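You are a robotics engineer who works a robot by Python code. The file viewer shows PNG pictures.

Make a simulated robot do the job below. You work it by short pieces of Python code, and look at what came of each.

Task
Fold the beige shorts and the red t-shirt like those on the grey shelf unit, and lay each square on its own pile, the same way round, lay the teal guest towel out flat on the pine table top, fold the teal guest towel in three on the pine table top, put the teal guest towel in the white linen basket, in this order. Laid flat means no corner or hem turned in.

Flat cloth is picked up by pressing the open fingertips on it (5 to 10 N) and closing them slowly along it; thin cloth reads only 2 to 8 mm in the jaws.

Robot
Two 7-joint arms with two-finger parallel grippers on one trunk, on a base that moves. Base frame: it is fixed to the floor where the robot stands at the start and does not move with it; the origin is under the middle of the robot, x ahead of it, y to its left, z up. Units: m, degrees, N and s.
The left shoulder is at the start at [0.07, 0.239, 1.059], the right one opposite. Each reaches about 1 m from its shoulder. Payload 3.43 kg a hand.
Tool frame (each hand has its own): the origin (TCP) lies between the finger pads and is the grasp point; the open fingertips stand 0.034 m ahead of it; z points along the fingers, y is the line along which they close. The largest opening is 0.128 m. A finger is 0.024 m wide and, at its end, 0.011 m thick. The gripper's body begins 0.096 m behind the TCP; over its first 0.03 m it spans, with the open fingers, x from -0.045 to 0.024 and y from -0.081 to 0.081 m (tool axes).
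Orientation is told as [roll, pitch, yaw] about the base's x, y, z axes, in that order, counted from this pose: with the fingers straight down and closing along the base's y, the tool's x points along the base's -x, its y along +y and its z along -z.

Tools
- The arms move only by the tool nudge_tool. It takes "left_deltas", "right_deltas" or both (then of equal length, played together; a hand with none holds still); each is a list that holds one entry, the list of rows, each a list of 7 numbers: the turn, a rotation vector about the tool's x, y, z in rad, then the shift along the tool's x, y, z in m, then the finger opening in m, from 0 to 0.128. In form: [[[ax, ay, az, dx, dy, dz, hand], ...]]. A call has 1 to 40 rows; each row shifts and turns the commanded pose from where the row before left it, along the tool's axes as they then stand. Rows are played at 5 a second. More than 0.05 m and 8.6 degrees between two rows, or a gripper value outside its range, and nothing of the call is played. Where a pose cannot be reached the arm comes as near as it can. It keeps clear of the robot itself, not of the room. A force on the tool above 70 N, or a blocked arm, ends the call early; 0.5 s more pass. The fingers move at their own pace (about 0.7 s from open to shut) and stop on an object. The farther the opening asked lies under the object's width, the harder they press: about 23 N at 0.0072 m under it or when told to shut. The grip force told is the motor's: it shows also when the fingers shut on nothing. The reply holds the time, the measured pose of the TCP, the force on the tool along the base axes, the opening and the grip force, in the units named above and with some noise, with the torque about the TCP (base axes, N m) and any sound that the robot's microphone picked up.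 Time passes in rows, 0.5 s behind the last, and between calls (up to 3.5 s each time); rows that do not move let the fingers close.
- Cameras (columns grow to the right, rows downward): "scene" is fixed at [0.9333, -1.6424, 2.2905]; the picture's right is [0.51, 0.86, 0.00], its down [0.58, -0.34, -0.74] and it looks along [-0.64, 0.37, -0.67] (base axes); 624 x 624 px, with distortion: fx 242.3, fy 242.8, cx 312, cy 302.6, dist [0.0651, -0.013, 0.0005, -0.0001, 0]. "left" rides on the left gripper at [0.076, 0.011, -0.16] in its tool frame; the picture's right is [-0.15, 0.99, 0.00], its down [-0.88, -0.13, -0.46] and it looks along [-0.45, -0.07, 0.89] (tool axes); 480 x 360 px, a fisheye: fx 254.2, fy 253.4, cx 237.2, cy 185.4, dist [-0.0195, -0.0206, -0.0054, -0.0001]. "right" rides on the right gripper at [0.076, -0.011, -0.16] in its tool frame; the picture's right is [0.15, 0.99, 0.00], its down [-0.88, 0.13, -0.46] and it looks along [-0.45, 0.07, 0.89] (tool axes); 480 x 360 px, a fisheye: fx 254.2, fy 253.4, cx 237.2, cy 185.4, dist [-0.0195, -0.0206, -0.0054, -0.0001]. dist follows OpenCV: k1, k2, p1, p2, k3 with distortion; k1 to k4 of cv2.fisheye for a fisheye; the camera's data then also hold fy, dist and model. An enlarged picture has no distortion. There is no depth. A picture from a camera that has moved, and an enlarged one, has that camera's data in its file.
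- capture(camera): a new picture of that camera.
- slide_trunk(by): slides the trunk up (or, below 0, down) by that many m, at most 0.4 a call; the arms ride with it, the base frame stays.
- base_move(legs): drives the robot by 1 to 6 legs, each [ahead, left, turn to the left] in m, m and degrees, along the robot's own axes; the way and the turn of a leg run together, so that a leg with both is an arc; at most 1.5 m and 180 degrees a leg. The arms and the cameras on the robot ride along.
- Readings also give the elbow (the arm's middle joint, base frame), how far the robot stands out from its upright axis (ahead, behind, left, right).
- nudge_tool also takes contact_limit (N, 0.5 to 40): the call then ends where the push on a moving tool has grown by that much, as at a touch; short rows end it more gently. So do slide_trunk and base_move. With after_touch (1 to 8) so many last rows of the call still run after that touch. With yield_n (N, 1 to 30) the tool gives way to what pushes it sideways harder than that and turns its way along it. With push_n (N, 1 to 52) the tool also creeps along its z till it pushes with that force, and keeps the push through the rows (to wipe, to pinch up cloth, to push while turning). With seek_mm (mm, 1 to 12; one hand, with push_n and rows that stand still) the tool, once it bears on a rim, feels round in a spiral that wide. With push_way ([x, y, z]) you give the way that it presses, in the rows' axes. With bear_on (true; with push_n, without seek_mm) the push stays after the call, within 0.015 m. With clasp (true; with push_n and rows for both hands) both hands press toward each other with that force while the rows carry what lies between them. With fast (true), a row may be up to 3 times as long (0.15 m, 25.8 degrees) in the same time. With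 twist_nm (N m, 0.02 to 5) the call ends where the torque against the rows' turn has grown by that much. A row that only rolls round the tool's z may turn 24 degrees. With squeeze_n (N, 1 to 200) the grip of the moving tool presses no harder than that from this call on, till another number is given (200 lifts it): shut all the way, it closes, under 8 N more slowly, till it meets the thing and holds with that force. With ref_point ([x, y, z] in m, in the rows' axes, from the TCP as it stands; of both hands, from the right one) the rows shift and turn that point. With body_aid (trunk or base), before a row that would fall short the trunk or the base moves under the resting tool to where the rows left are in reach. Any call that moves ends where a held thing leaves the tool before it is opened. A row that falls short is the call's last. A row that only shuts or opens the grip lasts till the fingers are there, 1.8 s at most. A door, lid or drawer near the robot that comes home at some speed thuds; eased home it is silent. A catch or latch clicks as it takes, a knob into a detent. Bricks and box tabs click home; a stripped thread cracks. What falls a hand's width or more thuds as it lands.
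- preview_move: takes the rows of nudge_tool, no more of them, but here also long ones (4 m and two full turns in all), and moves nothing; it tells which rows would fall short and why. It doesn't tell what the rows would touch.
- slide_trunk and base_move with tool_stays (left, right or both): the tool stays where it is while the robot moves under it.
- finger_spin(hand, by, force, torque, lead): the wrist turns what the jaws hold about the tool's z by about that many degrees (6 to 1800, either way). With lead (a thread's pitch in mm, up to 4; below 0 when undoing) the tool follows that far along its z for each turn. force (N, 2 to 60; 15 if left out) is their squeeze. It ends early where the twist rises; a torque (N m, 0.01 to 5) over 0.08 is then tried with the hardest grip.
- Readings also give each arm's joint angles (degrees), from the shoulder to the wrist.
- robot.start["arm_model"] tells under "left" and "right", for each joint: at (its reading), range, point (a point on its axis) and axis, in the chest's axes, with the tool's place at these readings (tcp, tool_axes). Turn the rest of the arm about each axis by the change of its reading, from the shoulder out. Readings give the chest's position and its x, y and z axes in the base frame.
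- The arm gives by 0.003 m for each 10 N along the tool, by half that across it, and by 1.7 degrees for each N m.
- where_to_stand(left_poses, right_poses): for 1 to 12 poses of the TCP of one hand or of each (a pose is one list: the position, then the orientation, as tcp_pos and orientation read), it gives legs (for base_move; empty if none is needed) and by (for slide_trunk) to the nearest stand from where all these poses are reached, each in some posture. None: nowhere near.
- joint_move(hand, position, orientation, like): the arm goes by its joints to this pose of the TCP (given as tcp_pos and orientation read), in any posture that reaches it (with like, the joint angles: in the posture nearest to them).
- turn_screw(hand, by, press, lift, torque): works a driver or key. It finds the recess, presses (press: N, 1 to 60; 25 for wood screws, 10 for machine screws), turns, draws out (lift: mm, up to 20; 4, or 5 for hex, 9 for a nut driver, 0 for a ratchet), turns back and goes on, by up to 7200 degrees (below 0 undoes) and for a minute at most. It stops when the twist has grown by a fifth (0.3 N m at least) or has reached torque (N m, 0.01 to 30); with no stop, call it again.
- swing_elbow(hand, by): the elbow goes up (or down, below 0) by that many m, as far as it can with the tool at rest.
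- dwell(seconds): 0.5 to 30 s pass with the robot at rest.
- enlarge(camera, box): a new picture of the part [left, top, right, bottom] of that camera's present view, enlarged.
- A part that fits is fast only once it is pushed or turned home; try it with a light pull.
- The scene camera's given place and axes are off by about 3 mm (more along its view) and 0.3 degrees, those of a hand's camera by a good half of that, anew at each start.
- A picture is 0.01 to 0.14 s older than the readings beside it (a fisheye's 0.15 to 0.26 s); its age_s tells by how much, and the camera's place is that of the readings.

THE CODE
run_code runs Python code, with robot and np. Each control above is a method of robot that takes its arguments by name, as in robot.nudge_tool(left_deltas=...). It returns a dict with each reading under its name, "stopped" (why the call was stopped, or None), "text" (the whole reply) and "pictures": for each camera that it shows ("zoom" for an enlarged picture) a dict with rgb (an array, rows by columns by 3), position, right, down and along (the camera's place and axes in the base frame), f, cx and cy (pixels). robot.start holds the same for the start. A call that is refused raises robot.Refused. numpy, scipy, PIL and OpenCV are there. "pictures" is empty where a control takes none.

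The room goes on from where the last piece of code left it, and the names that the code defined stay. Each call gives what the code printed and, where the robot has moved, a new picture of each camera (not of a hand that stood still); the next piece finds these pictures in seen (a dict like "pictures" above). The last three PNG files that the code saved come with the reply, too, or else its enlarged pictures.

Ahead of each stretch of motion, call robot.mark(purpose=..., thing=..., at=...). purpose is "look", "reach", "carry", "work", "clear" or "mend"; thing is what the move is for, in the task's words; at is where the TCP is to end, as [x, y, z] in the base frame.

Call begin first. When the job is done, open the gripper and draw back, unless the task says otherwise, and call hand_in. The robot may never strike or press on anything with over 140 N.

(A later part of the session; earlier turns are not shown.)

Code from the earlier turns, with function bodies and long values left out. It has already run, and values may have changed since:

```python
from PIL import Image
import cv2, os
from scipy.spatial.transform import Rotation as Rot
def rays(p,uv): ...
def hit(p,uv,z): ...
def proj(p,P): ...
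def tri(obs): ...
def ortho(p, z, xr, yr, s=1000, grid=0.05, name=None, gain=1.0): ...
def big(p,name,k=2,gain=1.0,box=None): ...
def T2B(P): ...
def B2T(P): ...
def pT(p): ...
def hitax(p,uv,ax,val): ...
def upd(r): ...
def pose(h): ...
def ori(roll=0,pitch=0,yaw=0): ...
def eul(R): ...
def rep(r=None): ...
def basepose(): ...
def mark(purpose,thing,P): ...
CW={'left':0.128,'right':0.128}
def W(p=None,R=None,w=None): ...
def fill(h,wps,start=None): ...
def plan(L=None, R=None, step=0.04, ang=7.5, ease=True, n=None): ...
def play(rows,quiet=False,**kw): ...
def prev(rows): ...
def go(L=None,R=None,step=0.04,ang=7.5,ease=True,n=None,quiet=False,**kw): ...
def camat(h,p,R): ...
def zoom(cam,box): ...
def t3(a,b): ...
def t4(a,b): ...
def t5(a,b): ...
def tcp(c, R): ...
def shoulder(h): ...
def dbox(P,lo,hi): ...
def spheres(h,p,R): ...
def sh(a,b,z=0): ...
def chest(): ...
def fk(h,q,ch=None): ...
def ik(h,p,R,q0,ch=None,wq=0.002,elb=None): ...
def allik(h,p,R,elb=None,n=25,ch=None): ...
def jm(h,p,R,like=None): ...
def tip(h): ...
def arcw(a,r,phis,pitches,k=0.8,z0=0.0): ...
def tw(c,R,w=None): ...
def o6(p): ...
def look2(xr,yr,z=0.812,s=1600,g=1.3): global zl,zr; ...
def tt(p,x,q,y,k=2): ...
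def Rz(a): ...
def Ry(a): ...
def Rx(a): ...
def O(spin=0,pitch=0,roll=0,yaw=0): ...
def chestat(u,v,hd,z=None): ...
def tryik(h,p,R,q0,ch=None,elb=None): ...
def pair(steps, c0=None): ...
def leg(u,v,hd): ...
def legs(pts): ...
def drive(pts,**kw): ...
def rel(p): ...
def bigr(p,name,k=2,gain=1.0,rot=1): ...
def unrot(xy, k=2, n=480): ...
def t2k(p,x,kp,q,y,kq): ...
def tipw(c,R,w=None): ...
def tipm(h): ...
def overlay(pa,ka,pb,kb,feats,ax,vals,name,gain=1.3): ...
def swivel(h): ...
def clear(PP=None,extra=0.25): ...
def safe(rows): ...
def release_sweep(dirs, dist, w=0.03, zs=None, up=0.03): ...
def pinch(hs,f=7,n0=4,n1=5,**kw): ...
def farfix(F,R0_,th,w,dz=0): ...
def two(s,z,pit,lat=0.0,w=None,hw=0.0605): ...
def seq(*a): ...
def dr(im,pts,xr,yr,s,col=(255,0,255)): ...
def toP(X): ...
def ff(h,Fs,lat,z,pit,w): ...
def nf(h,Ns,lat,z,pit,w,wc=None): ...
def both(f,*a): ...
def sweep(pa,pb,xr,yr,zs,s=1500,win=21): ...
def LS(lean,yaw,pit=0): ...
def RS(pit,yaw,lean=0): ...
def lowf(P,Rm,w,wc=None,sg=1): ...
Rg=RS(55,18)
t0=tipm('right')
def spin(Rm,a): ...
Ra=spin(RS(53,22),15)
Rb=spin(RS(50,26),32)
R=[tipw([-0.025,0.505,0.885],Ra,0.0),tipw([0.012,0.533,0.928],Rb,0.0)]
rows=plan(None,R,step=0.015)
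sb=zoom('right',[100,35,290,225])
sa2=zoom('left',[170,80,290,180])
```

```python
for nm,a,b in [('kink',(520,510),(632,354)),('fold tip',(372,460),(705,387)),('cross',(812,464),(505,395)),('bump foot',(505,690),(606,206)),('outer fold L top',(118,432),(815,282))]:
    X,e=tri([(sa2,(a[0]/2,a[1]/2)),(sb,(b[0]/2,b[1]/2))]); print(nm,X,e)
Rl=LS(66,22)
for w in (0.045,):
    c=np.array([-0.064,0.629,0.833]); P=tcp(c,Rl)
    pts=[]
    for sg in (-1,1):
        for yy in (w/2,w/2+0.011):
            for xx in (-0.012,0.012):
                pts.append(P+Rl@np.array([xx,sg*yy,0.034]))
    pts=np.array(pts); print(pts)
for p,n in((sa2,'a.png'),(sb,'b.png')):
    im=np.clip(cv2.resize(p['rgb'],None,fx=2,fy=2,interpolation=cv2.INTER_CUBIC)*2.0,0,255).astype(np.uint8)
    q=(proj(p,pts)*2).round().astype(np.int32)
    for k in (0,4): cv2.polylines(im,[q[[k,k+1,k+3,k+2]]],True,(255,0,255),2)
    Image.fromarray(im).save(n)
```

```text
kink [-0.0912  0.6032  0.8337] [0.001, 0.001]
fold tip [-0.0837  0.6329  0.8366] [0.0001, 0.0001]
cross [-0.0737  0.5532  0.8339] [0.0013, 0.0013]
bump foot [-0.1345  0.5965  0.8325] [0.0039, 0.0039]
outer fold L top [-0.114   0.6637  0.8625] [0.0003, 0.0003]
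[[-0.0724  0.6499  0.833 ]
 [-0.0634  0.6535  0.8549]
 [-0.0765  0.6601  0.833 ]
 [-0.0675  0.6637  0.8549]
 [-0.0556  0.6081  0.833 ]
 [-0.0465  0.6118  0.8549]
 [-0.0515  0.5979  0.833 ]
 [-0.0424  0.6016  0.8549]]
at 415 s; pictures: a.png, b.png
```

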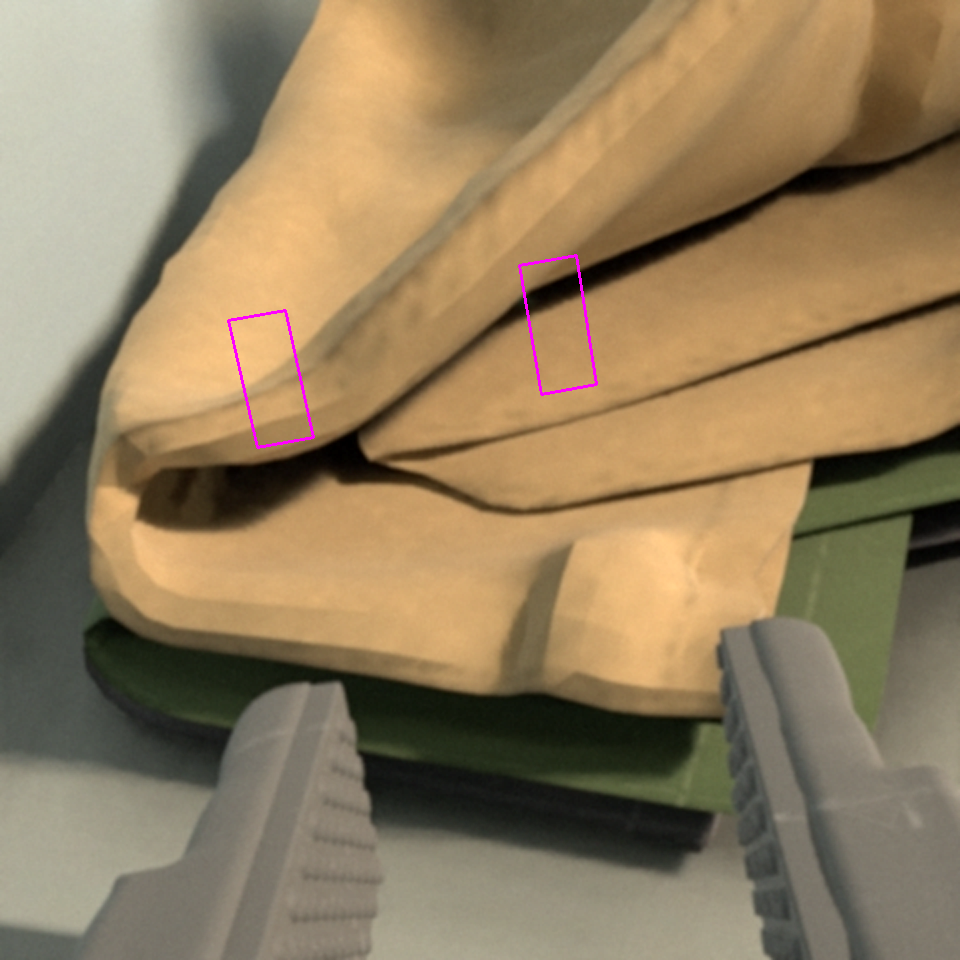

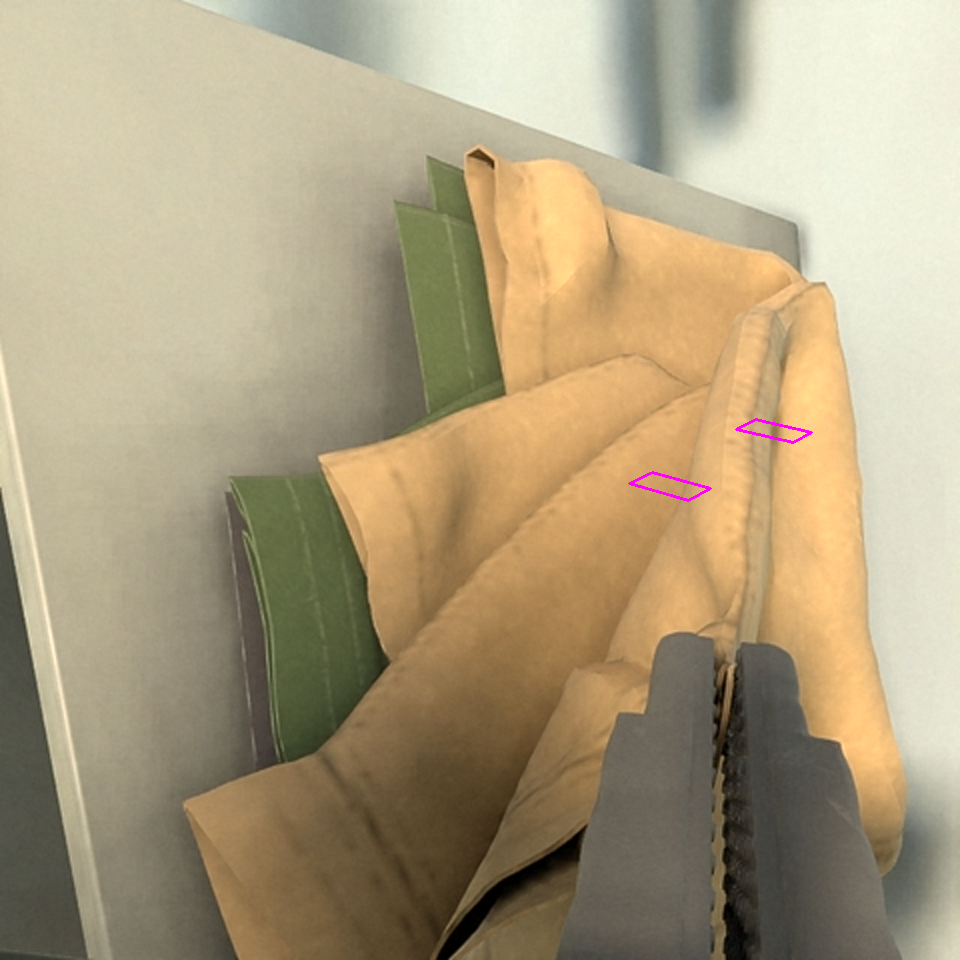

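```python
Rl=LS(68,20)
L=[tw([-0.11,0.587,0.866],Rl,0.042),tw([-0.062,0.603,0.849],Rl,0.042),tw([-0.058,0.629,0.843],Rl,0.042),tw([-0.058,0.631,0.833],Rl,0.042)]
rows=plan(L,None,step=0.018)
if safe(rows):
    mark('mend','beige shorts',L[-1][0]); play(rows)
    sa=zoom('left',[160,80,320,220]); big(sa,'a.png',2,2.0)
    sb=zoom('right',[130,35,290,195]); big(sb,'b.png',2,2.2)
```

```text
clear left wallshelf 0.868 back 1.188 side 0.054 table 0.595  wrist dist 0.52..0.55
13 rows: every row is in reach
  >> left joints allow a turn about the tool's z of: [120.0, -310.0]
t 418.9 stopped: None
  left P [-0.0834  0.6216  0.8577] rpy [   0.    68.  -160.1] F [-1.5  2.4  1.7] w 0.0423 gf 0.2 elb [-0.51  0.32  1.08] q [85.7, 62.5, -108.7, 99.3, -10.0, 18.5, -93.8]
  right P [0.0233 0.5097 0.9494] rpy [45.4 24.   4. ] F [-0.3  2.1 -0.5] w 0.0041 gf 3.3 elb [0.43 0.32 1.19] q [102.4, 13.8, -103.8, 119.4, -137.4, 61.9, 28.7]
at 419 s; pictures: scene, left, a.png, b.png
```

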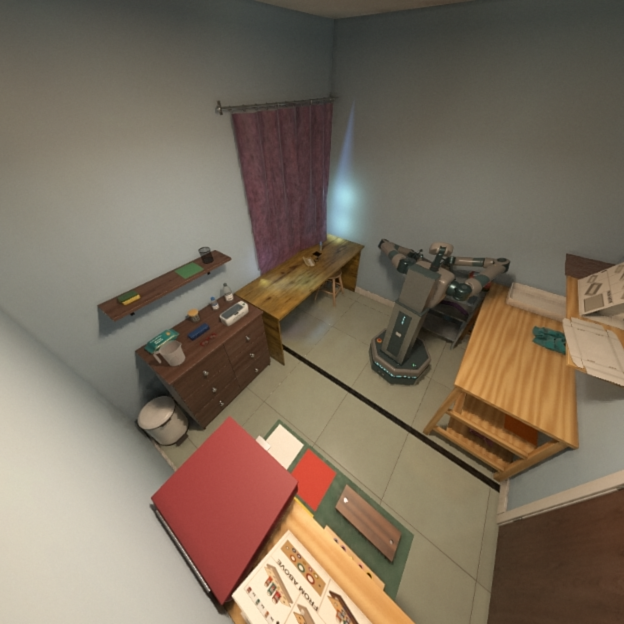

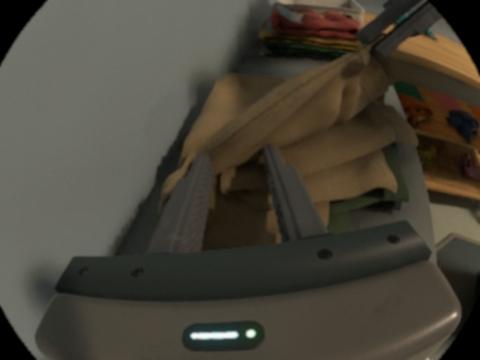

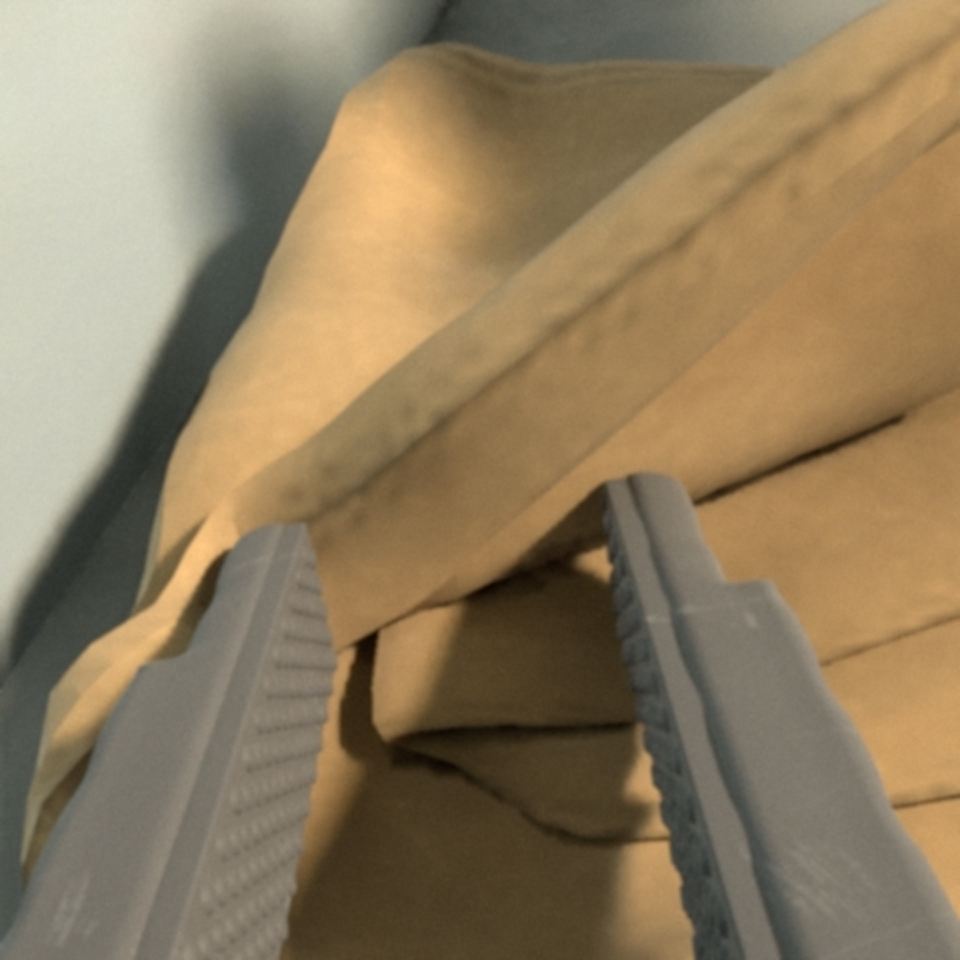

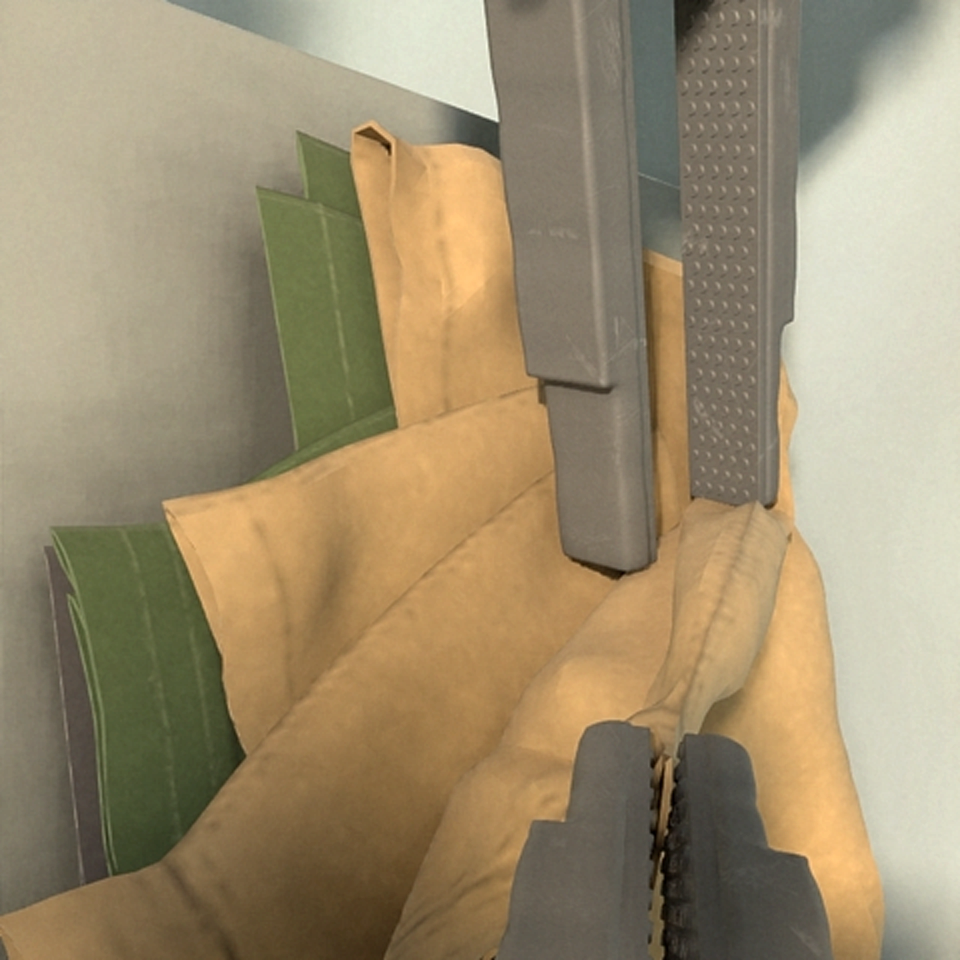

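```python
yd=np.array([-np.sin(np.radians(20)),np.cos(np.radians(20)),0]); zd=np.array([yd[1],-yd[0],0])
N0=np.array([-0.058,0.631,0.833])-0.021*yd
L=[tw(N0-0.004*zd+yd*0.015+[0,0,-0.001],Rl,0.03),tw(N0-0.006*zd+yd*0.009+[0,0,-0.001],Rl,0.014)]
rows=plan(L,None,step=0.004,ease=False); rows['left']+=[[0,0,0,0,0,0,0.0]]
if safe(rows):
    play(rows)
    sa=zoom('left',[160,80,320,220]); big(sa,'a.png',2,2.0)
    sb=zoom('right',[130,35,290,195]); big(sb,'b.png',2,2.2)
```

```text
clear left wallshelf 0.871 back 1.188 side 0.054 table 0.595  wrist dist 0.54..0.55
5 rows: every row is in reach
  >> left joints allow a turn about the tool's z of: [120.0, -320.0]
t 425.1 stopped: None
  left P [-0.0844  0.6092  0.8554] rpy [  -0.2   67.9 -160. ] F [-2.2  4.3  0.8] w 0.0052 gf 6.6 elb [-0.51  0.31  1.08] q [85.5, 63.6, -109.0, 101.8, -10.6, 16.8, -93.6]
  right P [0.0234 0.5094 0.9496] rpy [45.4 24.   4. ] F [0.5 1.3 0.2] w 0.004 gf 2.5 elb [0.43 0.32 1.19] q [102.4, 13.9, -103.8, 119.5, -137.4, 61.9, 28.7]
at 425 s; pictures: scene, left, a.png, b.png
```

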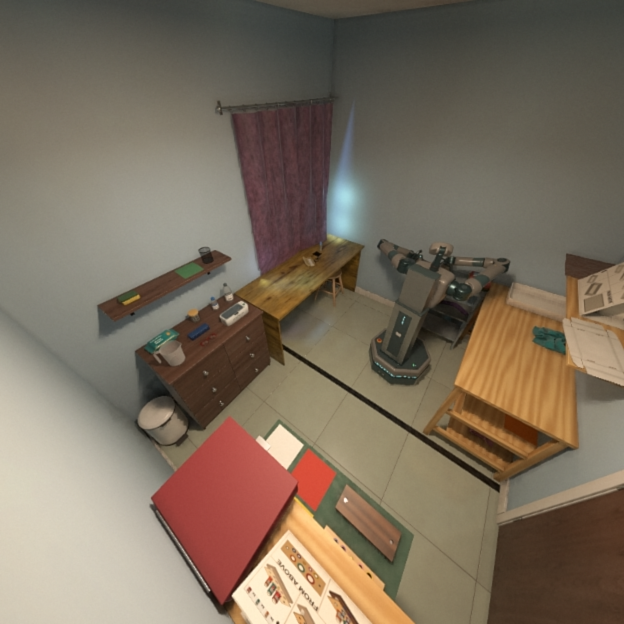

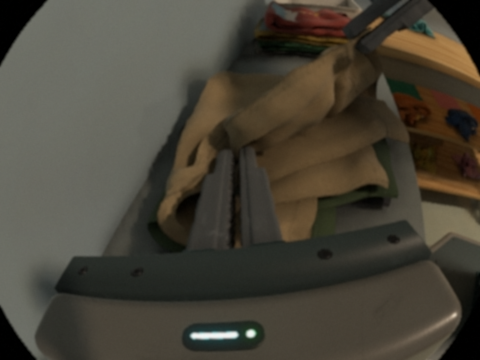

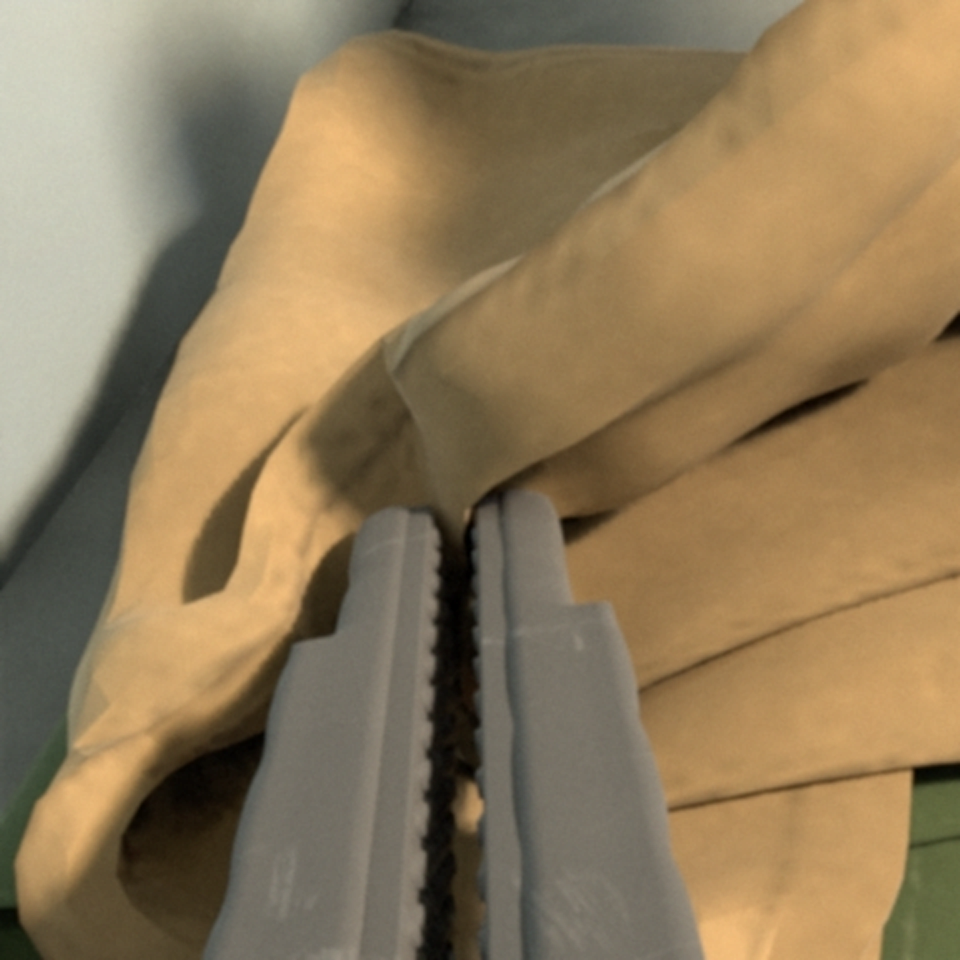

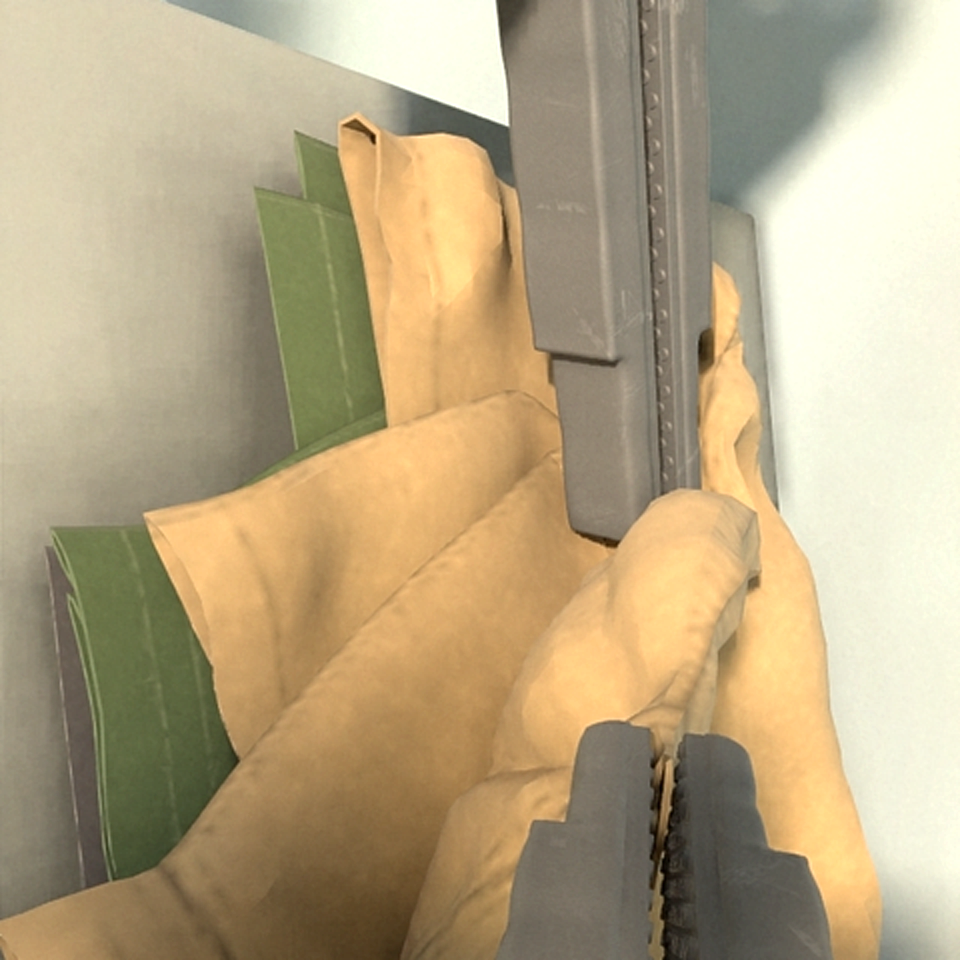

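```python
c=tip('left'); print(c)
L=[tw(c+[-0.010,0.012,0.005],Rl,0.0),tw(c+[-0.024,0.036,0.004],LS(68,16),0.0)]
rows=plan(L,None,step=0.007)
if safe(rows):
    play(rows)
    sa=zoom('left',[150,60,390,240]); big(sa,'a.png',2,2.0)
    sb=zoom('right',[100,35,290,225]); big(sb,'b.png',2,2.2)
    ortho(sb,0.835,(-0.2,0.15),(0.42,0.74),s=2400,gain=2.2,name='o2.png')
```

```text
[-0.0591  0.6185  0.8315]
 clear left wallshelf 0.873 back 1.189 side 0.020 table 0.595  wrist dist 0.54..0.60
8 rows: every row is in reach
  >> left joints allow a turn about the tool's z of: [110.0, -300.0] | stopped in row 8 (right hand): the held thing left the tool; the commanded pose is now the measured one
t 427.4 stopped: stopped in row 8 (right hand): the held thing left the tool; the commanded pose is now the measured one
  left P [-0.109   0.6462  0.8592] rpy [  -0.2   68.3 -164.2] F [-0.6  1.8  0.4] w 0.0045 gf 4.9 elb [-0.5   0.32  1.07] q [84.1, 61.4, -105.9, 89.8, -10.1, 30.5, -95.4]
  right P [0.0235 0.5097 0.9501] rpy [45.4 24.   4.1] F [0.6 1.5 0.2] w 0.0 gf 17.8 elb [0.43 0.32 1.19] q [102.4, 13.9, -103.8, 119.4, -137.2, 61.8, 28.6]
at 428 s; pictures: scene, right, left, a.png, b.png, o2.png
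```

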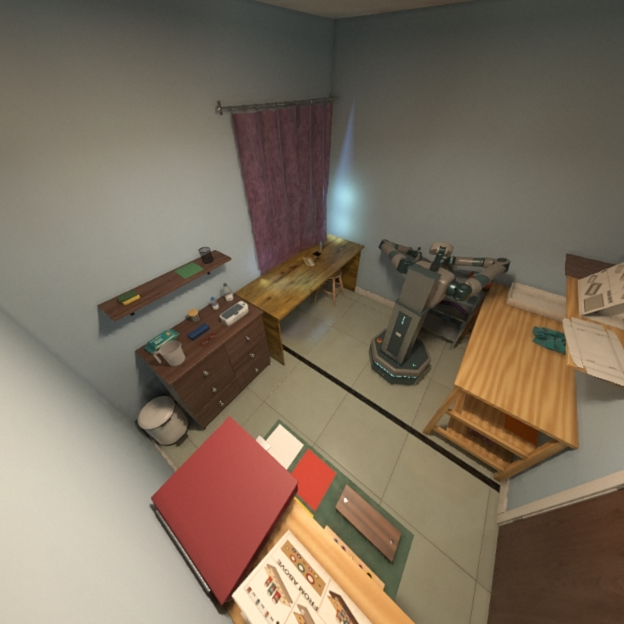

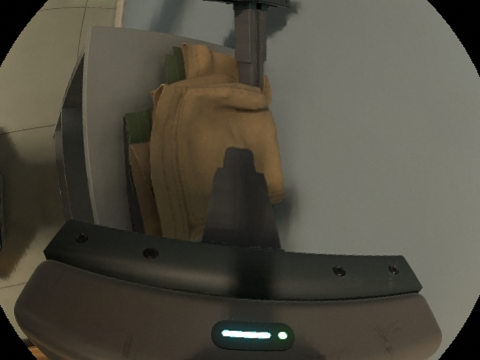

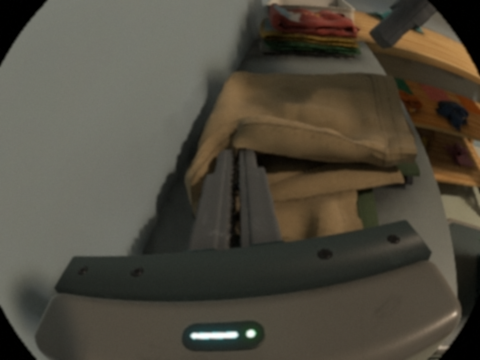

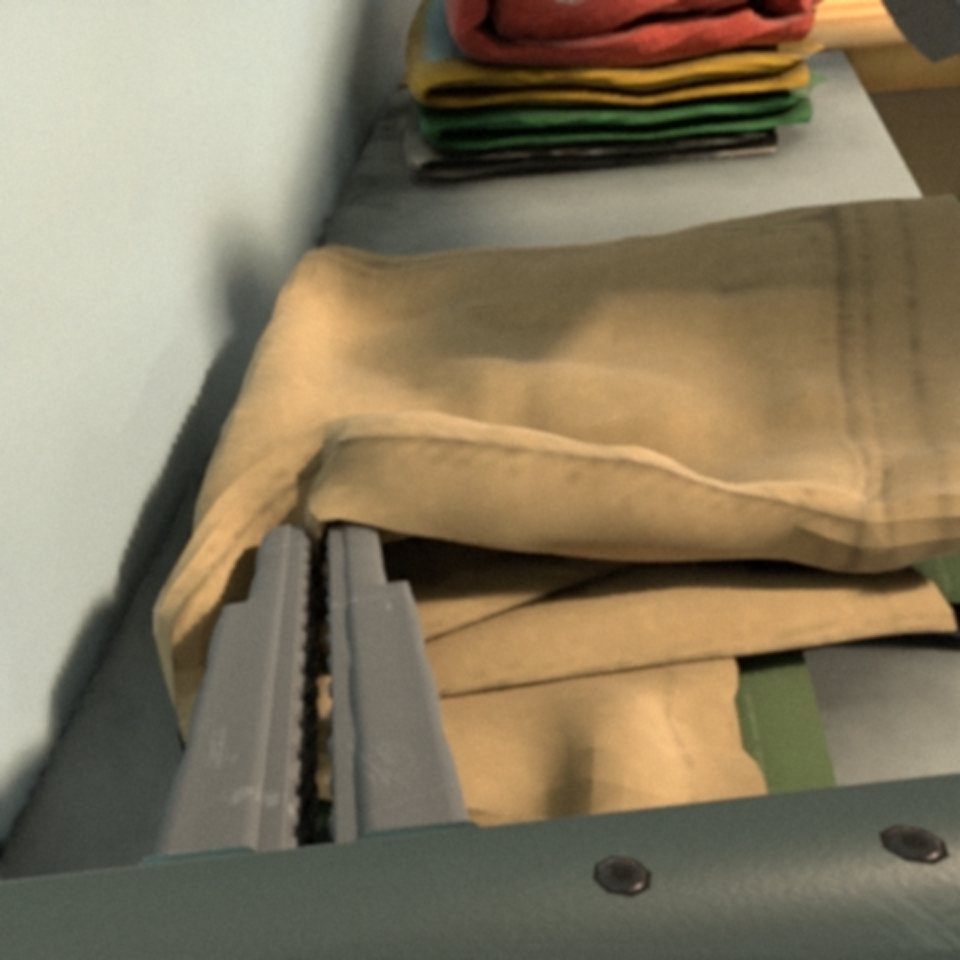

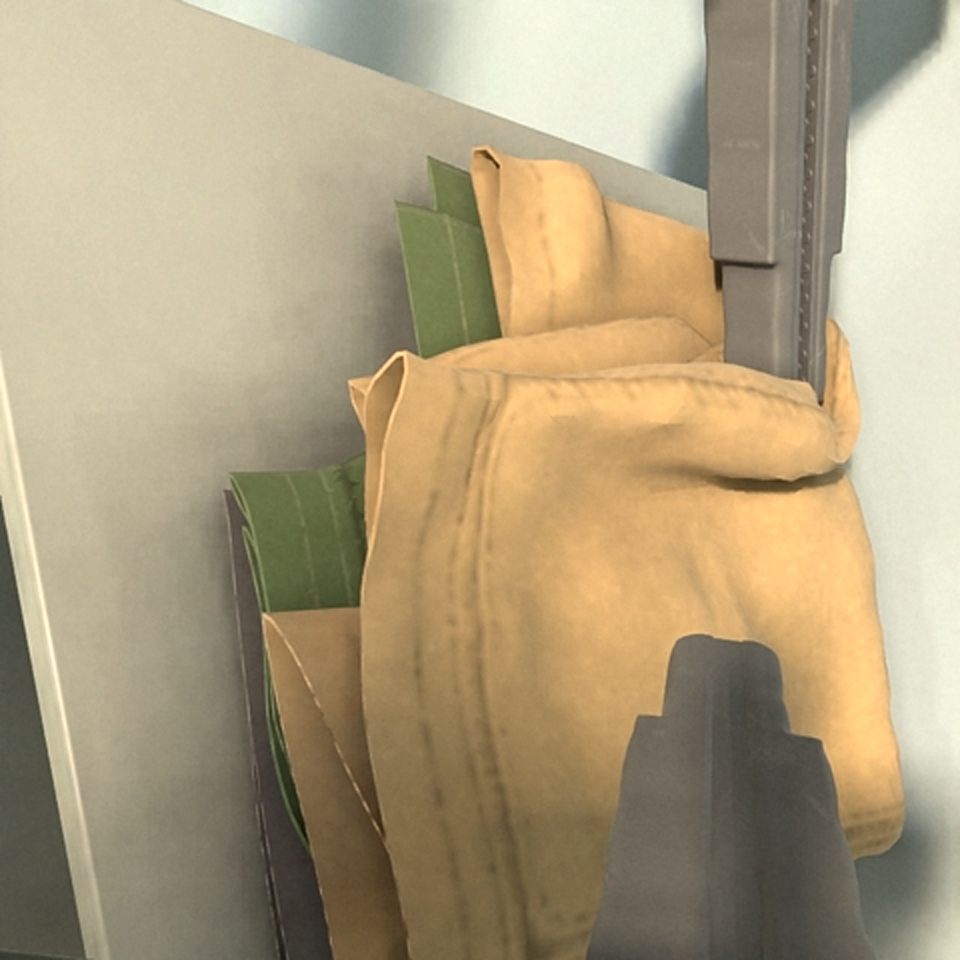

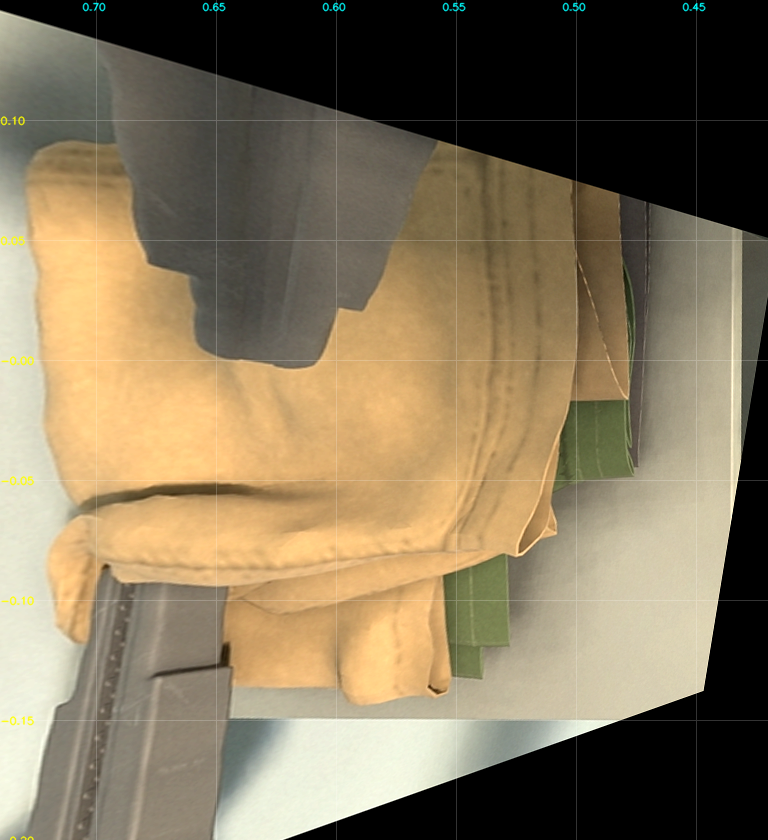

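```python
print(tip('left'))
for nm,xy,z in [('inner waist corner',(265,613),0.826),('inner leg corner',(349,381),0.828),('top corner',(404,352),0.85),('top corner',(404,352),0.86),('outer leg corner',(483,148),0.837),('kink',(680,318),0.836)]:
    print(nm,hit(sb,np.array([xy])/2,z))
sa2=zoom('left',[300,110,440,220]); big(sa2,'a.png',2,2.2)
```

```text
[-0.0829  0.6537  0.8355]
inner waist corner [[-0.0169  0.4827  0.826 ]]
inner leg corner [[-0.0744  0.5121  0.828 ]]
top corner [[-0.0759  0.5163  0.85  ]]
top corner [[-0.0723  0.5106  0.86  ]]
outer leg corner [[-0.138   0.5559  0.837 ]]
kink [[-0.105   0.6254  0.836 ]]
at 428 s; pictures: a.png
```

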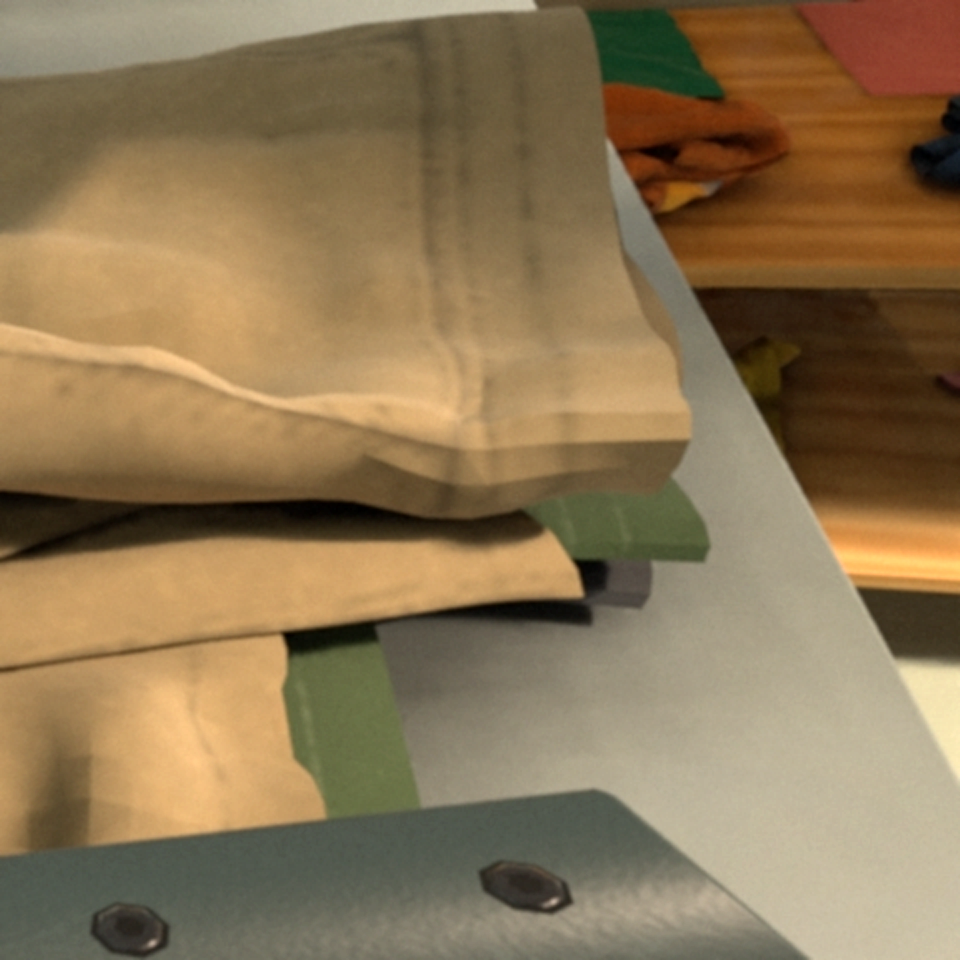

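```python
c=tip('left'); Rl=LS(68,16); yd=np.array([-np.sin(np.radians(16)),np.cos(np.radians(16)),0]); zd=np.array([yd[1],-yd[0],0])
c1=c+[-0.016,0.002,0.0]
rows=plan([tw(c1,Rl,0.0)],None,step=0.006)
if safe(rows):
    play(rows,quiet=True); CW['left']=0.005
    L=[tw(c1+yd*0.004,Rl,0.016),tw(c1+yd*0.006+[0,0,0.002],Rl,0.02),tw(c1+yd*0.004-zd*0.035+[0,0,0.012],Rl,0.02),tw([-0.185,0.60,0.885],LS(68,20),0.03)]
    rows=plan(L,None,step=0.015)
    if safe(rows): play(rows)
    sa=zoom('left',[150,60,400,240]); big(sa,'a.png',2,2.0)
    sb=zoom('right',[100,35,290,225]); big(sb,'b.png',2,2.2)
    ortho(sb,0.835,(-0.2,0.15),(0.42,0.74),s=2400,gain=2.2,name='o2.png')
```

```text
clear left wallshelf 0.894 back 1.220 side 0.019 table 0.626  wrist dist 0.59..0.60
4 rows: every row is in reach
  >> left joints allow a turn about the tool's z of: [100.0, -300.0]
 clear left wallshelf 0.908 back 1.236 side 0.014 table 0.642  wrist dist 0.55..0.60
10 rows: every row is in reach
  >> left joints allow a turn about the tool's z of: [90.0, -280.0]
t 431.5 stopped: None
  left P [-0.2107  0.5909  0.9093] rpy [   0.7   67.9 -159.4] F [-1.7  3.7 -0.5] w 0.0295 gf 0.1 elb [-0.57  0.23  1.1 ] q [90.5, 77.6, -106.9, 100.1, -18.5, 33.9, -86.3]
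  right P [0.0234 0.5098 0.95  ] rpy [45.4 24.   4. ] F [0.4 1.5 0.2] w 0.0 gf 18.2 elb [0.43 0.32 1.19] q [102.4, 13.9, -103.8, 119.4, -137.2, 61.7, 28.5]
at 431 s; pictures: scene, left, a.png, b.png, o2.png
```

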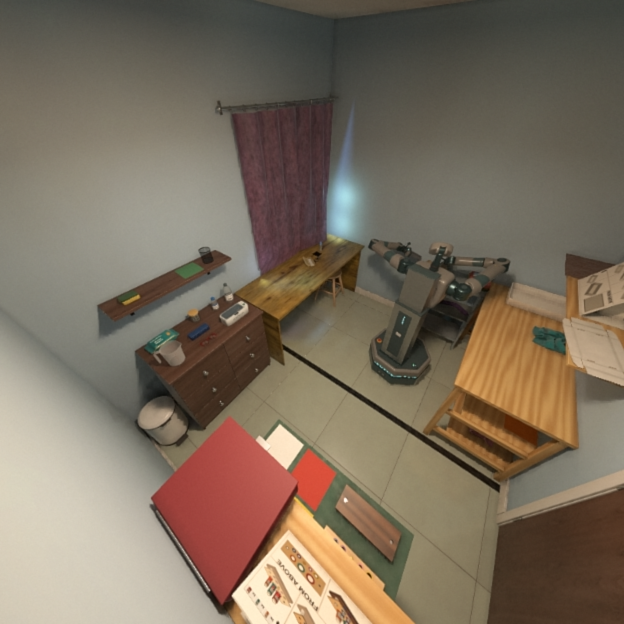

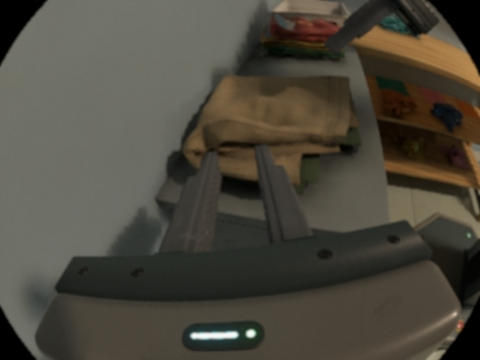

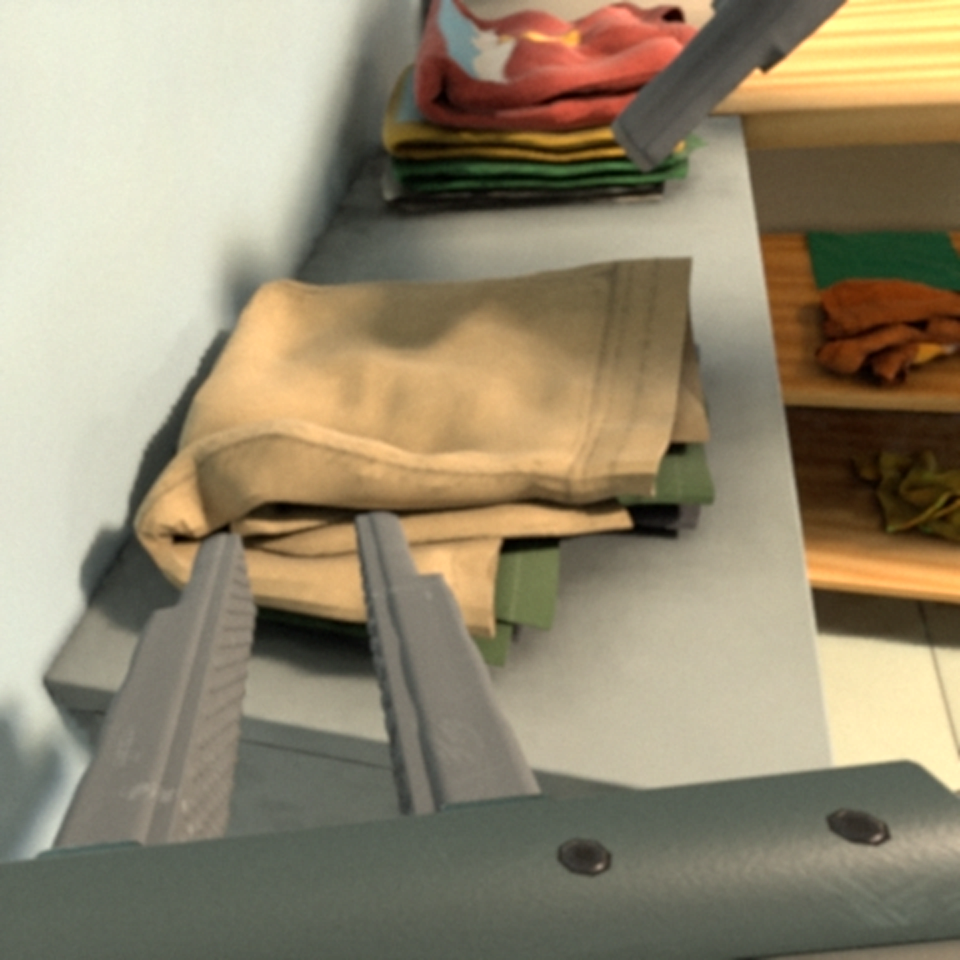

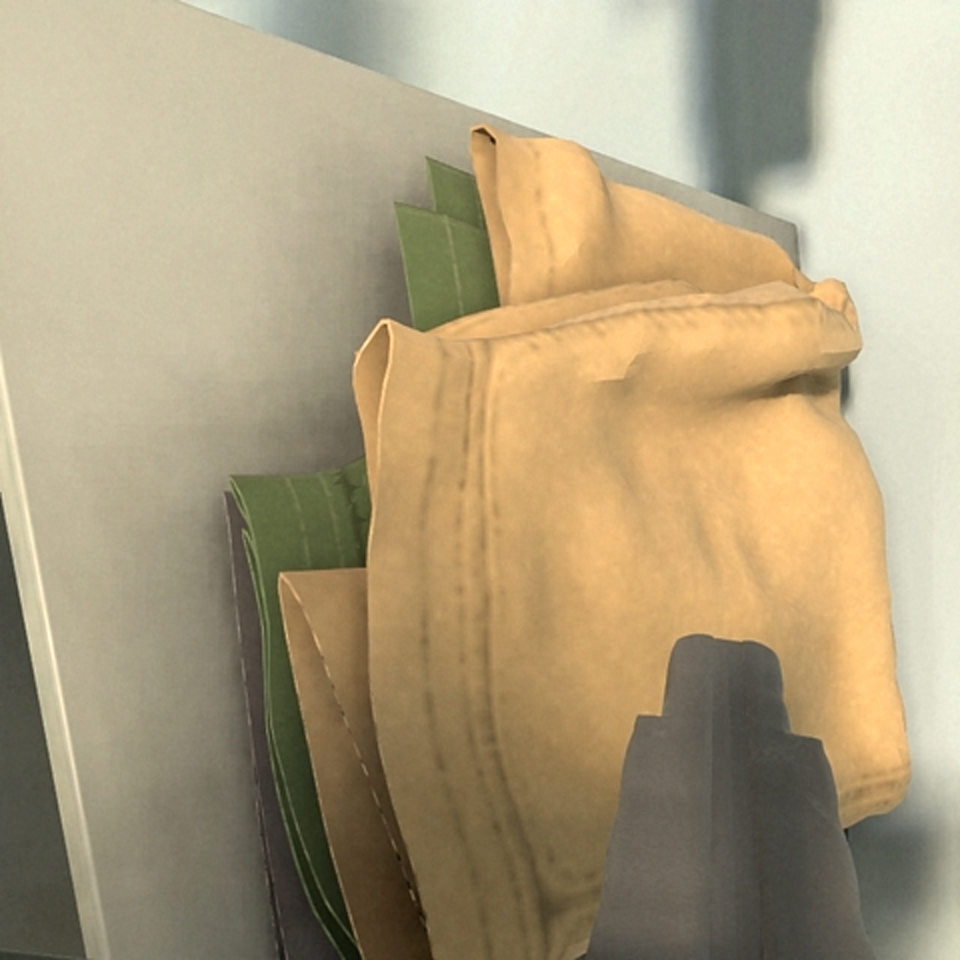

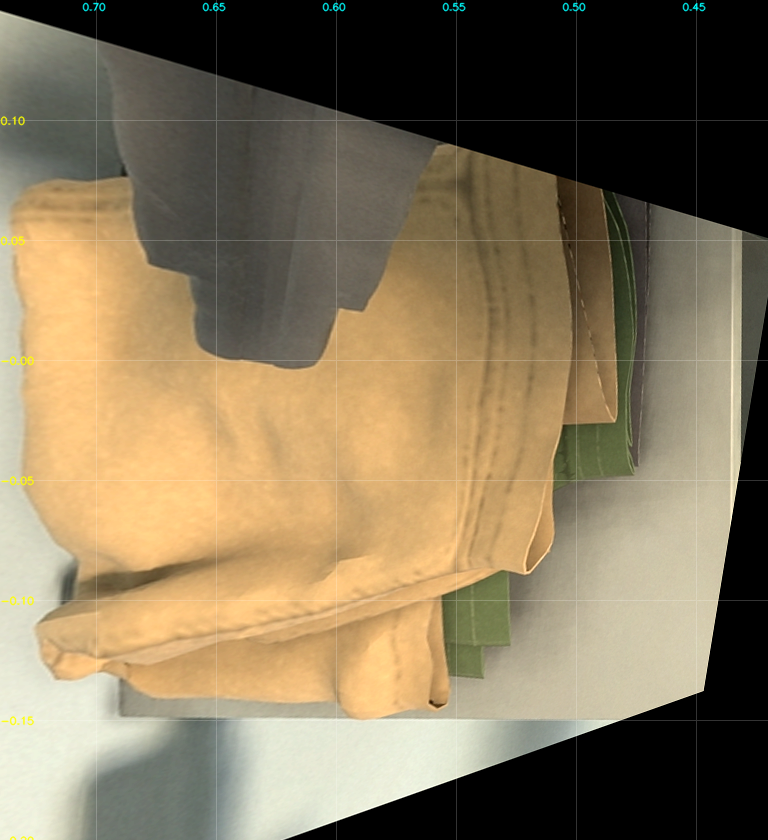

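```python
for nm,a,b in [('top corner',(654,492),(388,320)),('inner waist',(708,441),(281,573)),('inner leg',(634,529),(358,352)),('outer leg',(494,635),(483,126))]:
    X,e=tri([(sa,(a[0]/2,a[1]/2)),(sb,(b[0]/2,b[1]/2))]); print(nm,X,e)
Rg=RS(55,8)
R=[tipw([-0.025,0.485,0.91],spin(RS(52,16),14),0.02),tipw([-0.06,0.465,0.865],Rg,0.04)]
rows=plan(None,R,step=0.025)
if safe(rows):
    mark('mend','beige shorts',R[-1][0]); play(rows)
    sb=zoom('right',[170,40,350,210]); big(sb,'b.png',2,2.2)
    sa=zoom('left',[280,80,400,190]); big(sa,'c.png',2,2.2)
```

```text
top corner [-0.0828  0.5072  0.8529] [0.0041, 0.0041]
inner waist [-0.0262  0.4821  0.8348] [0.0023, 0.0023]
inner leg [-0.0812  0.5096  0.833 ] [0.0034, 0.0034]
outer leg [-0.145   0.5534  0.836 ] [0.0036, 0.0036]
 clear right wallshelf 0.542 back 0.832 side 0.219 table 0.383  wrist dist 0.43..0.45
7 rows: every row is in reach
  >> right joints allow a turn about the tool's z of: [170.0, -60.0]
t 433.4 stopped: None
  left P [-0.2104  0.5909  0.9093] rpy [   0.7   67.9 -159.5] F [-1.6  3.5 -0.4] w 0.0295 gf 0.0 elb [-0.57  0.23  1.1 ] q [90.5, 77.5, -106.9, 100.1, -18.6, 33.9, -86.2]
  right P [-0.0558  0.4374  0.8852] rpy [55.2  0.2  7.9] F [ 0.7  2.3 -0.6] w 0.04 gf 0.0 elb [0.25 0.35 1.18] q [102.2, -10.7, -113.2, 120.4, -143.2, 88.7, 33.9]
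at 433 s; pictures: scene, right, b.png, c.png
```

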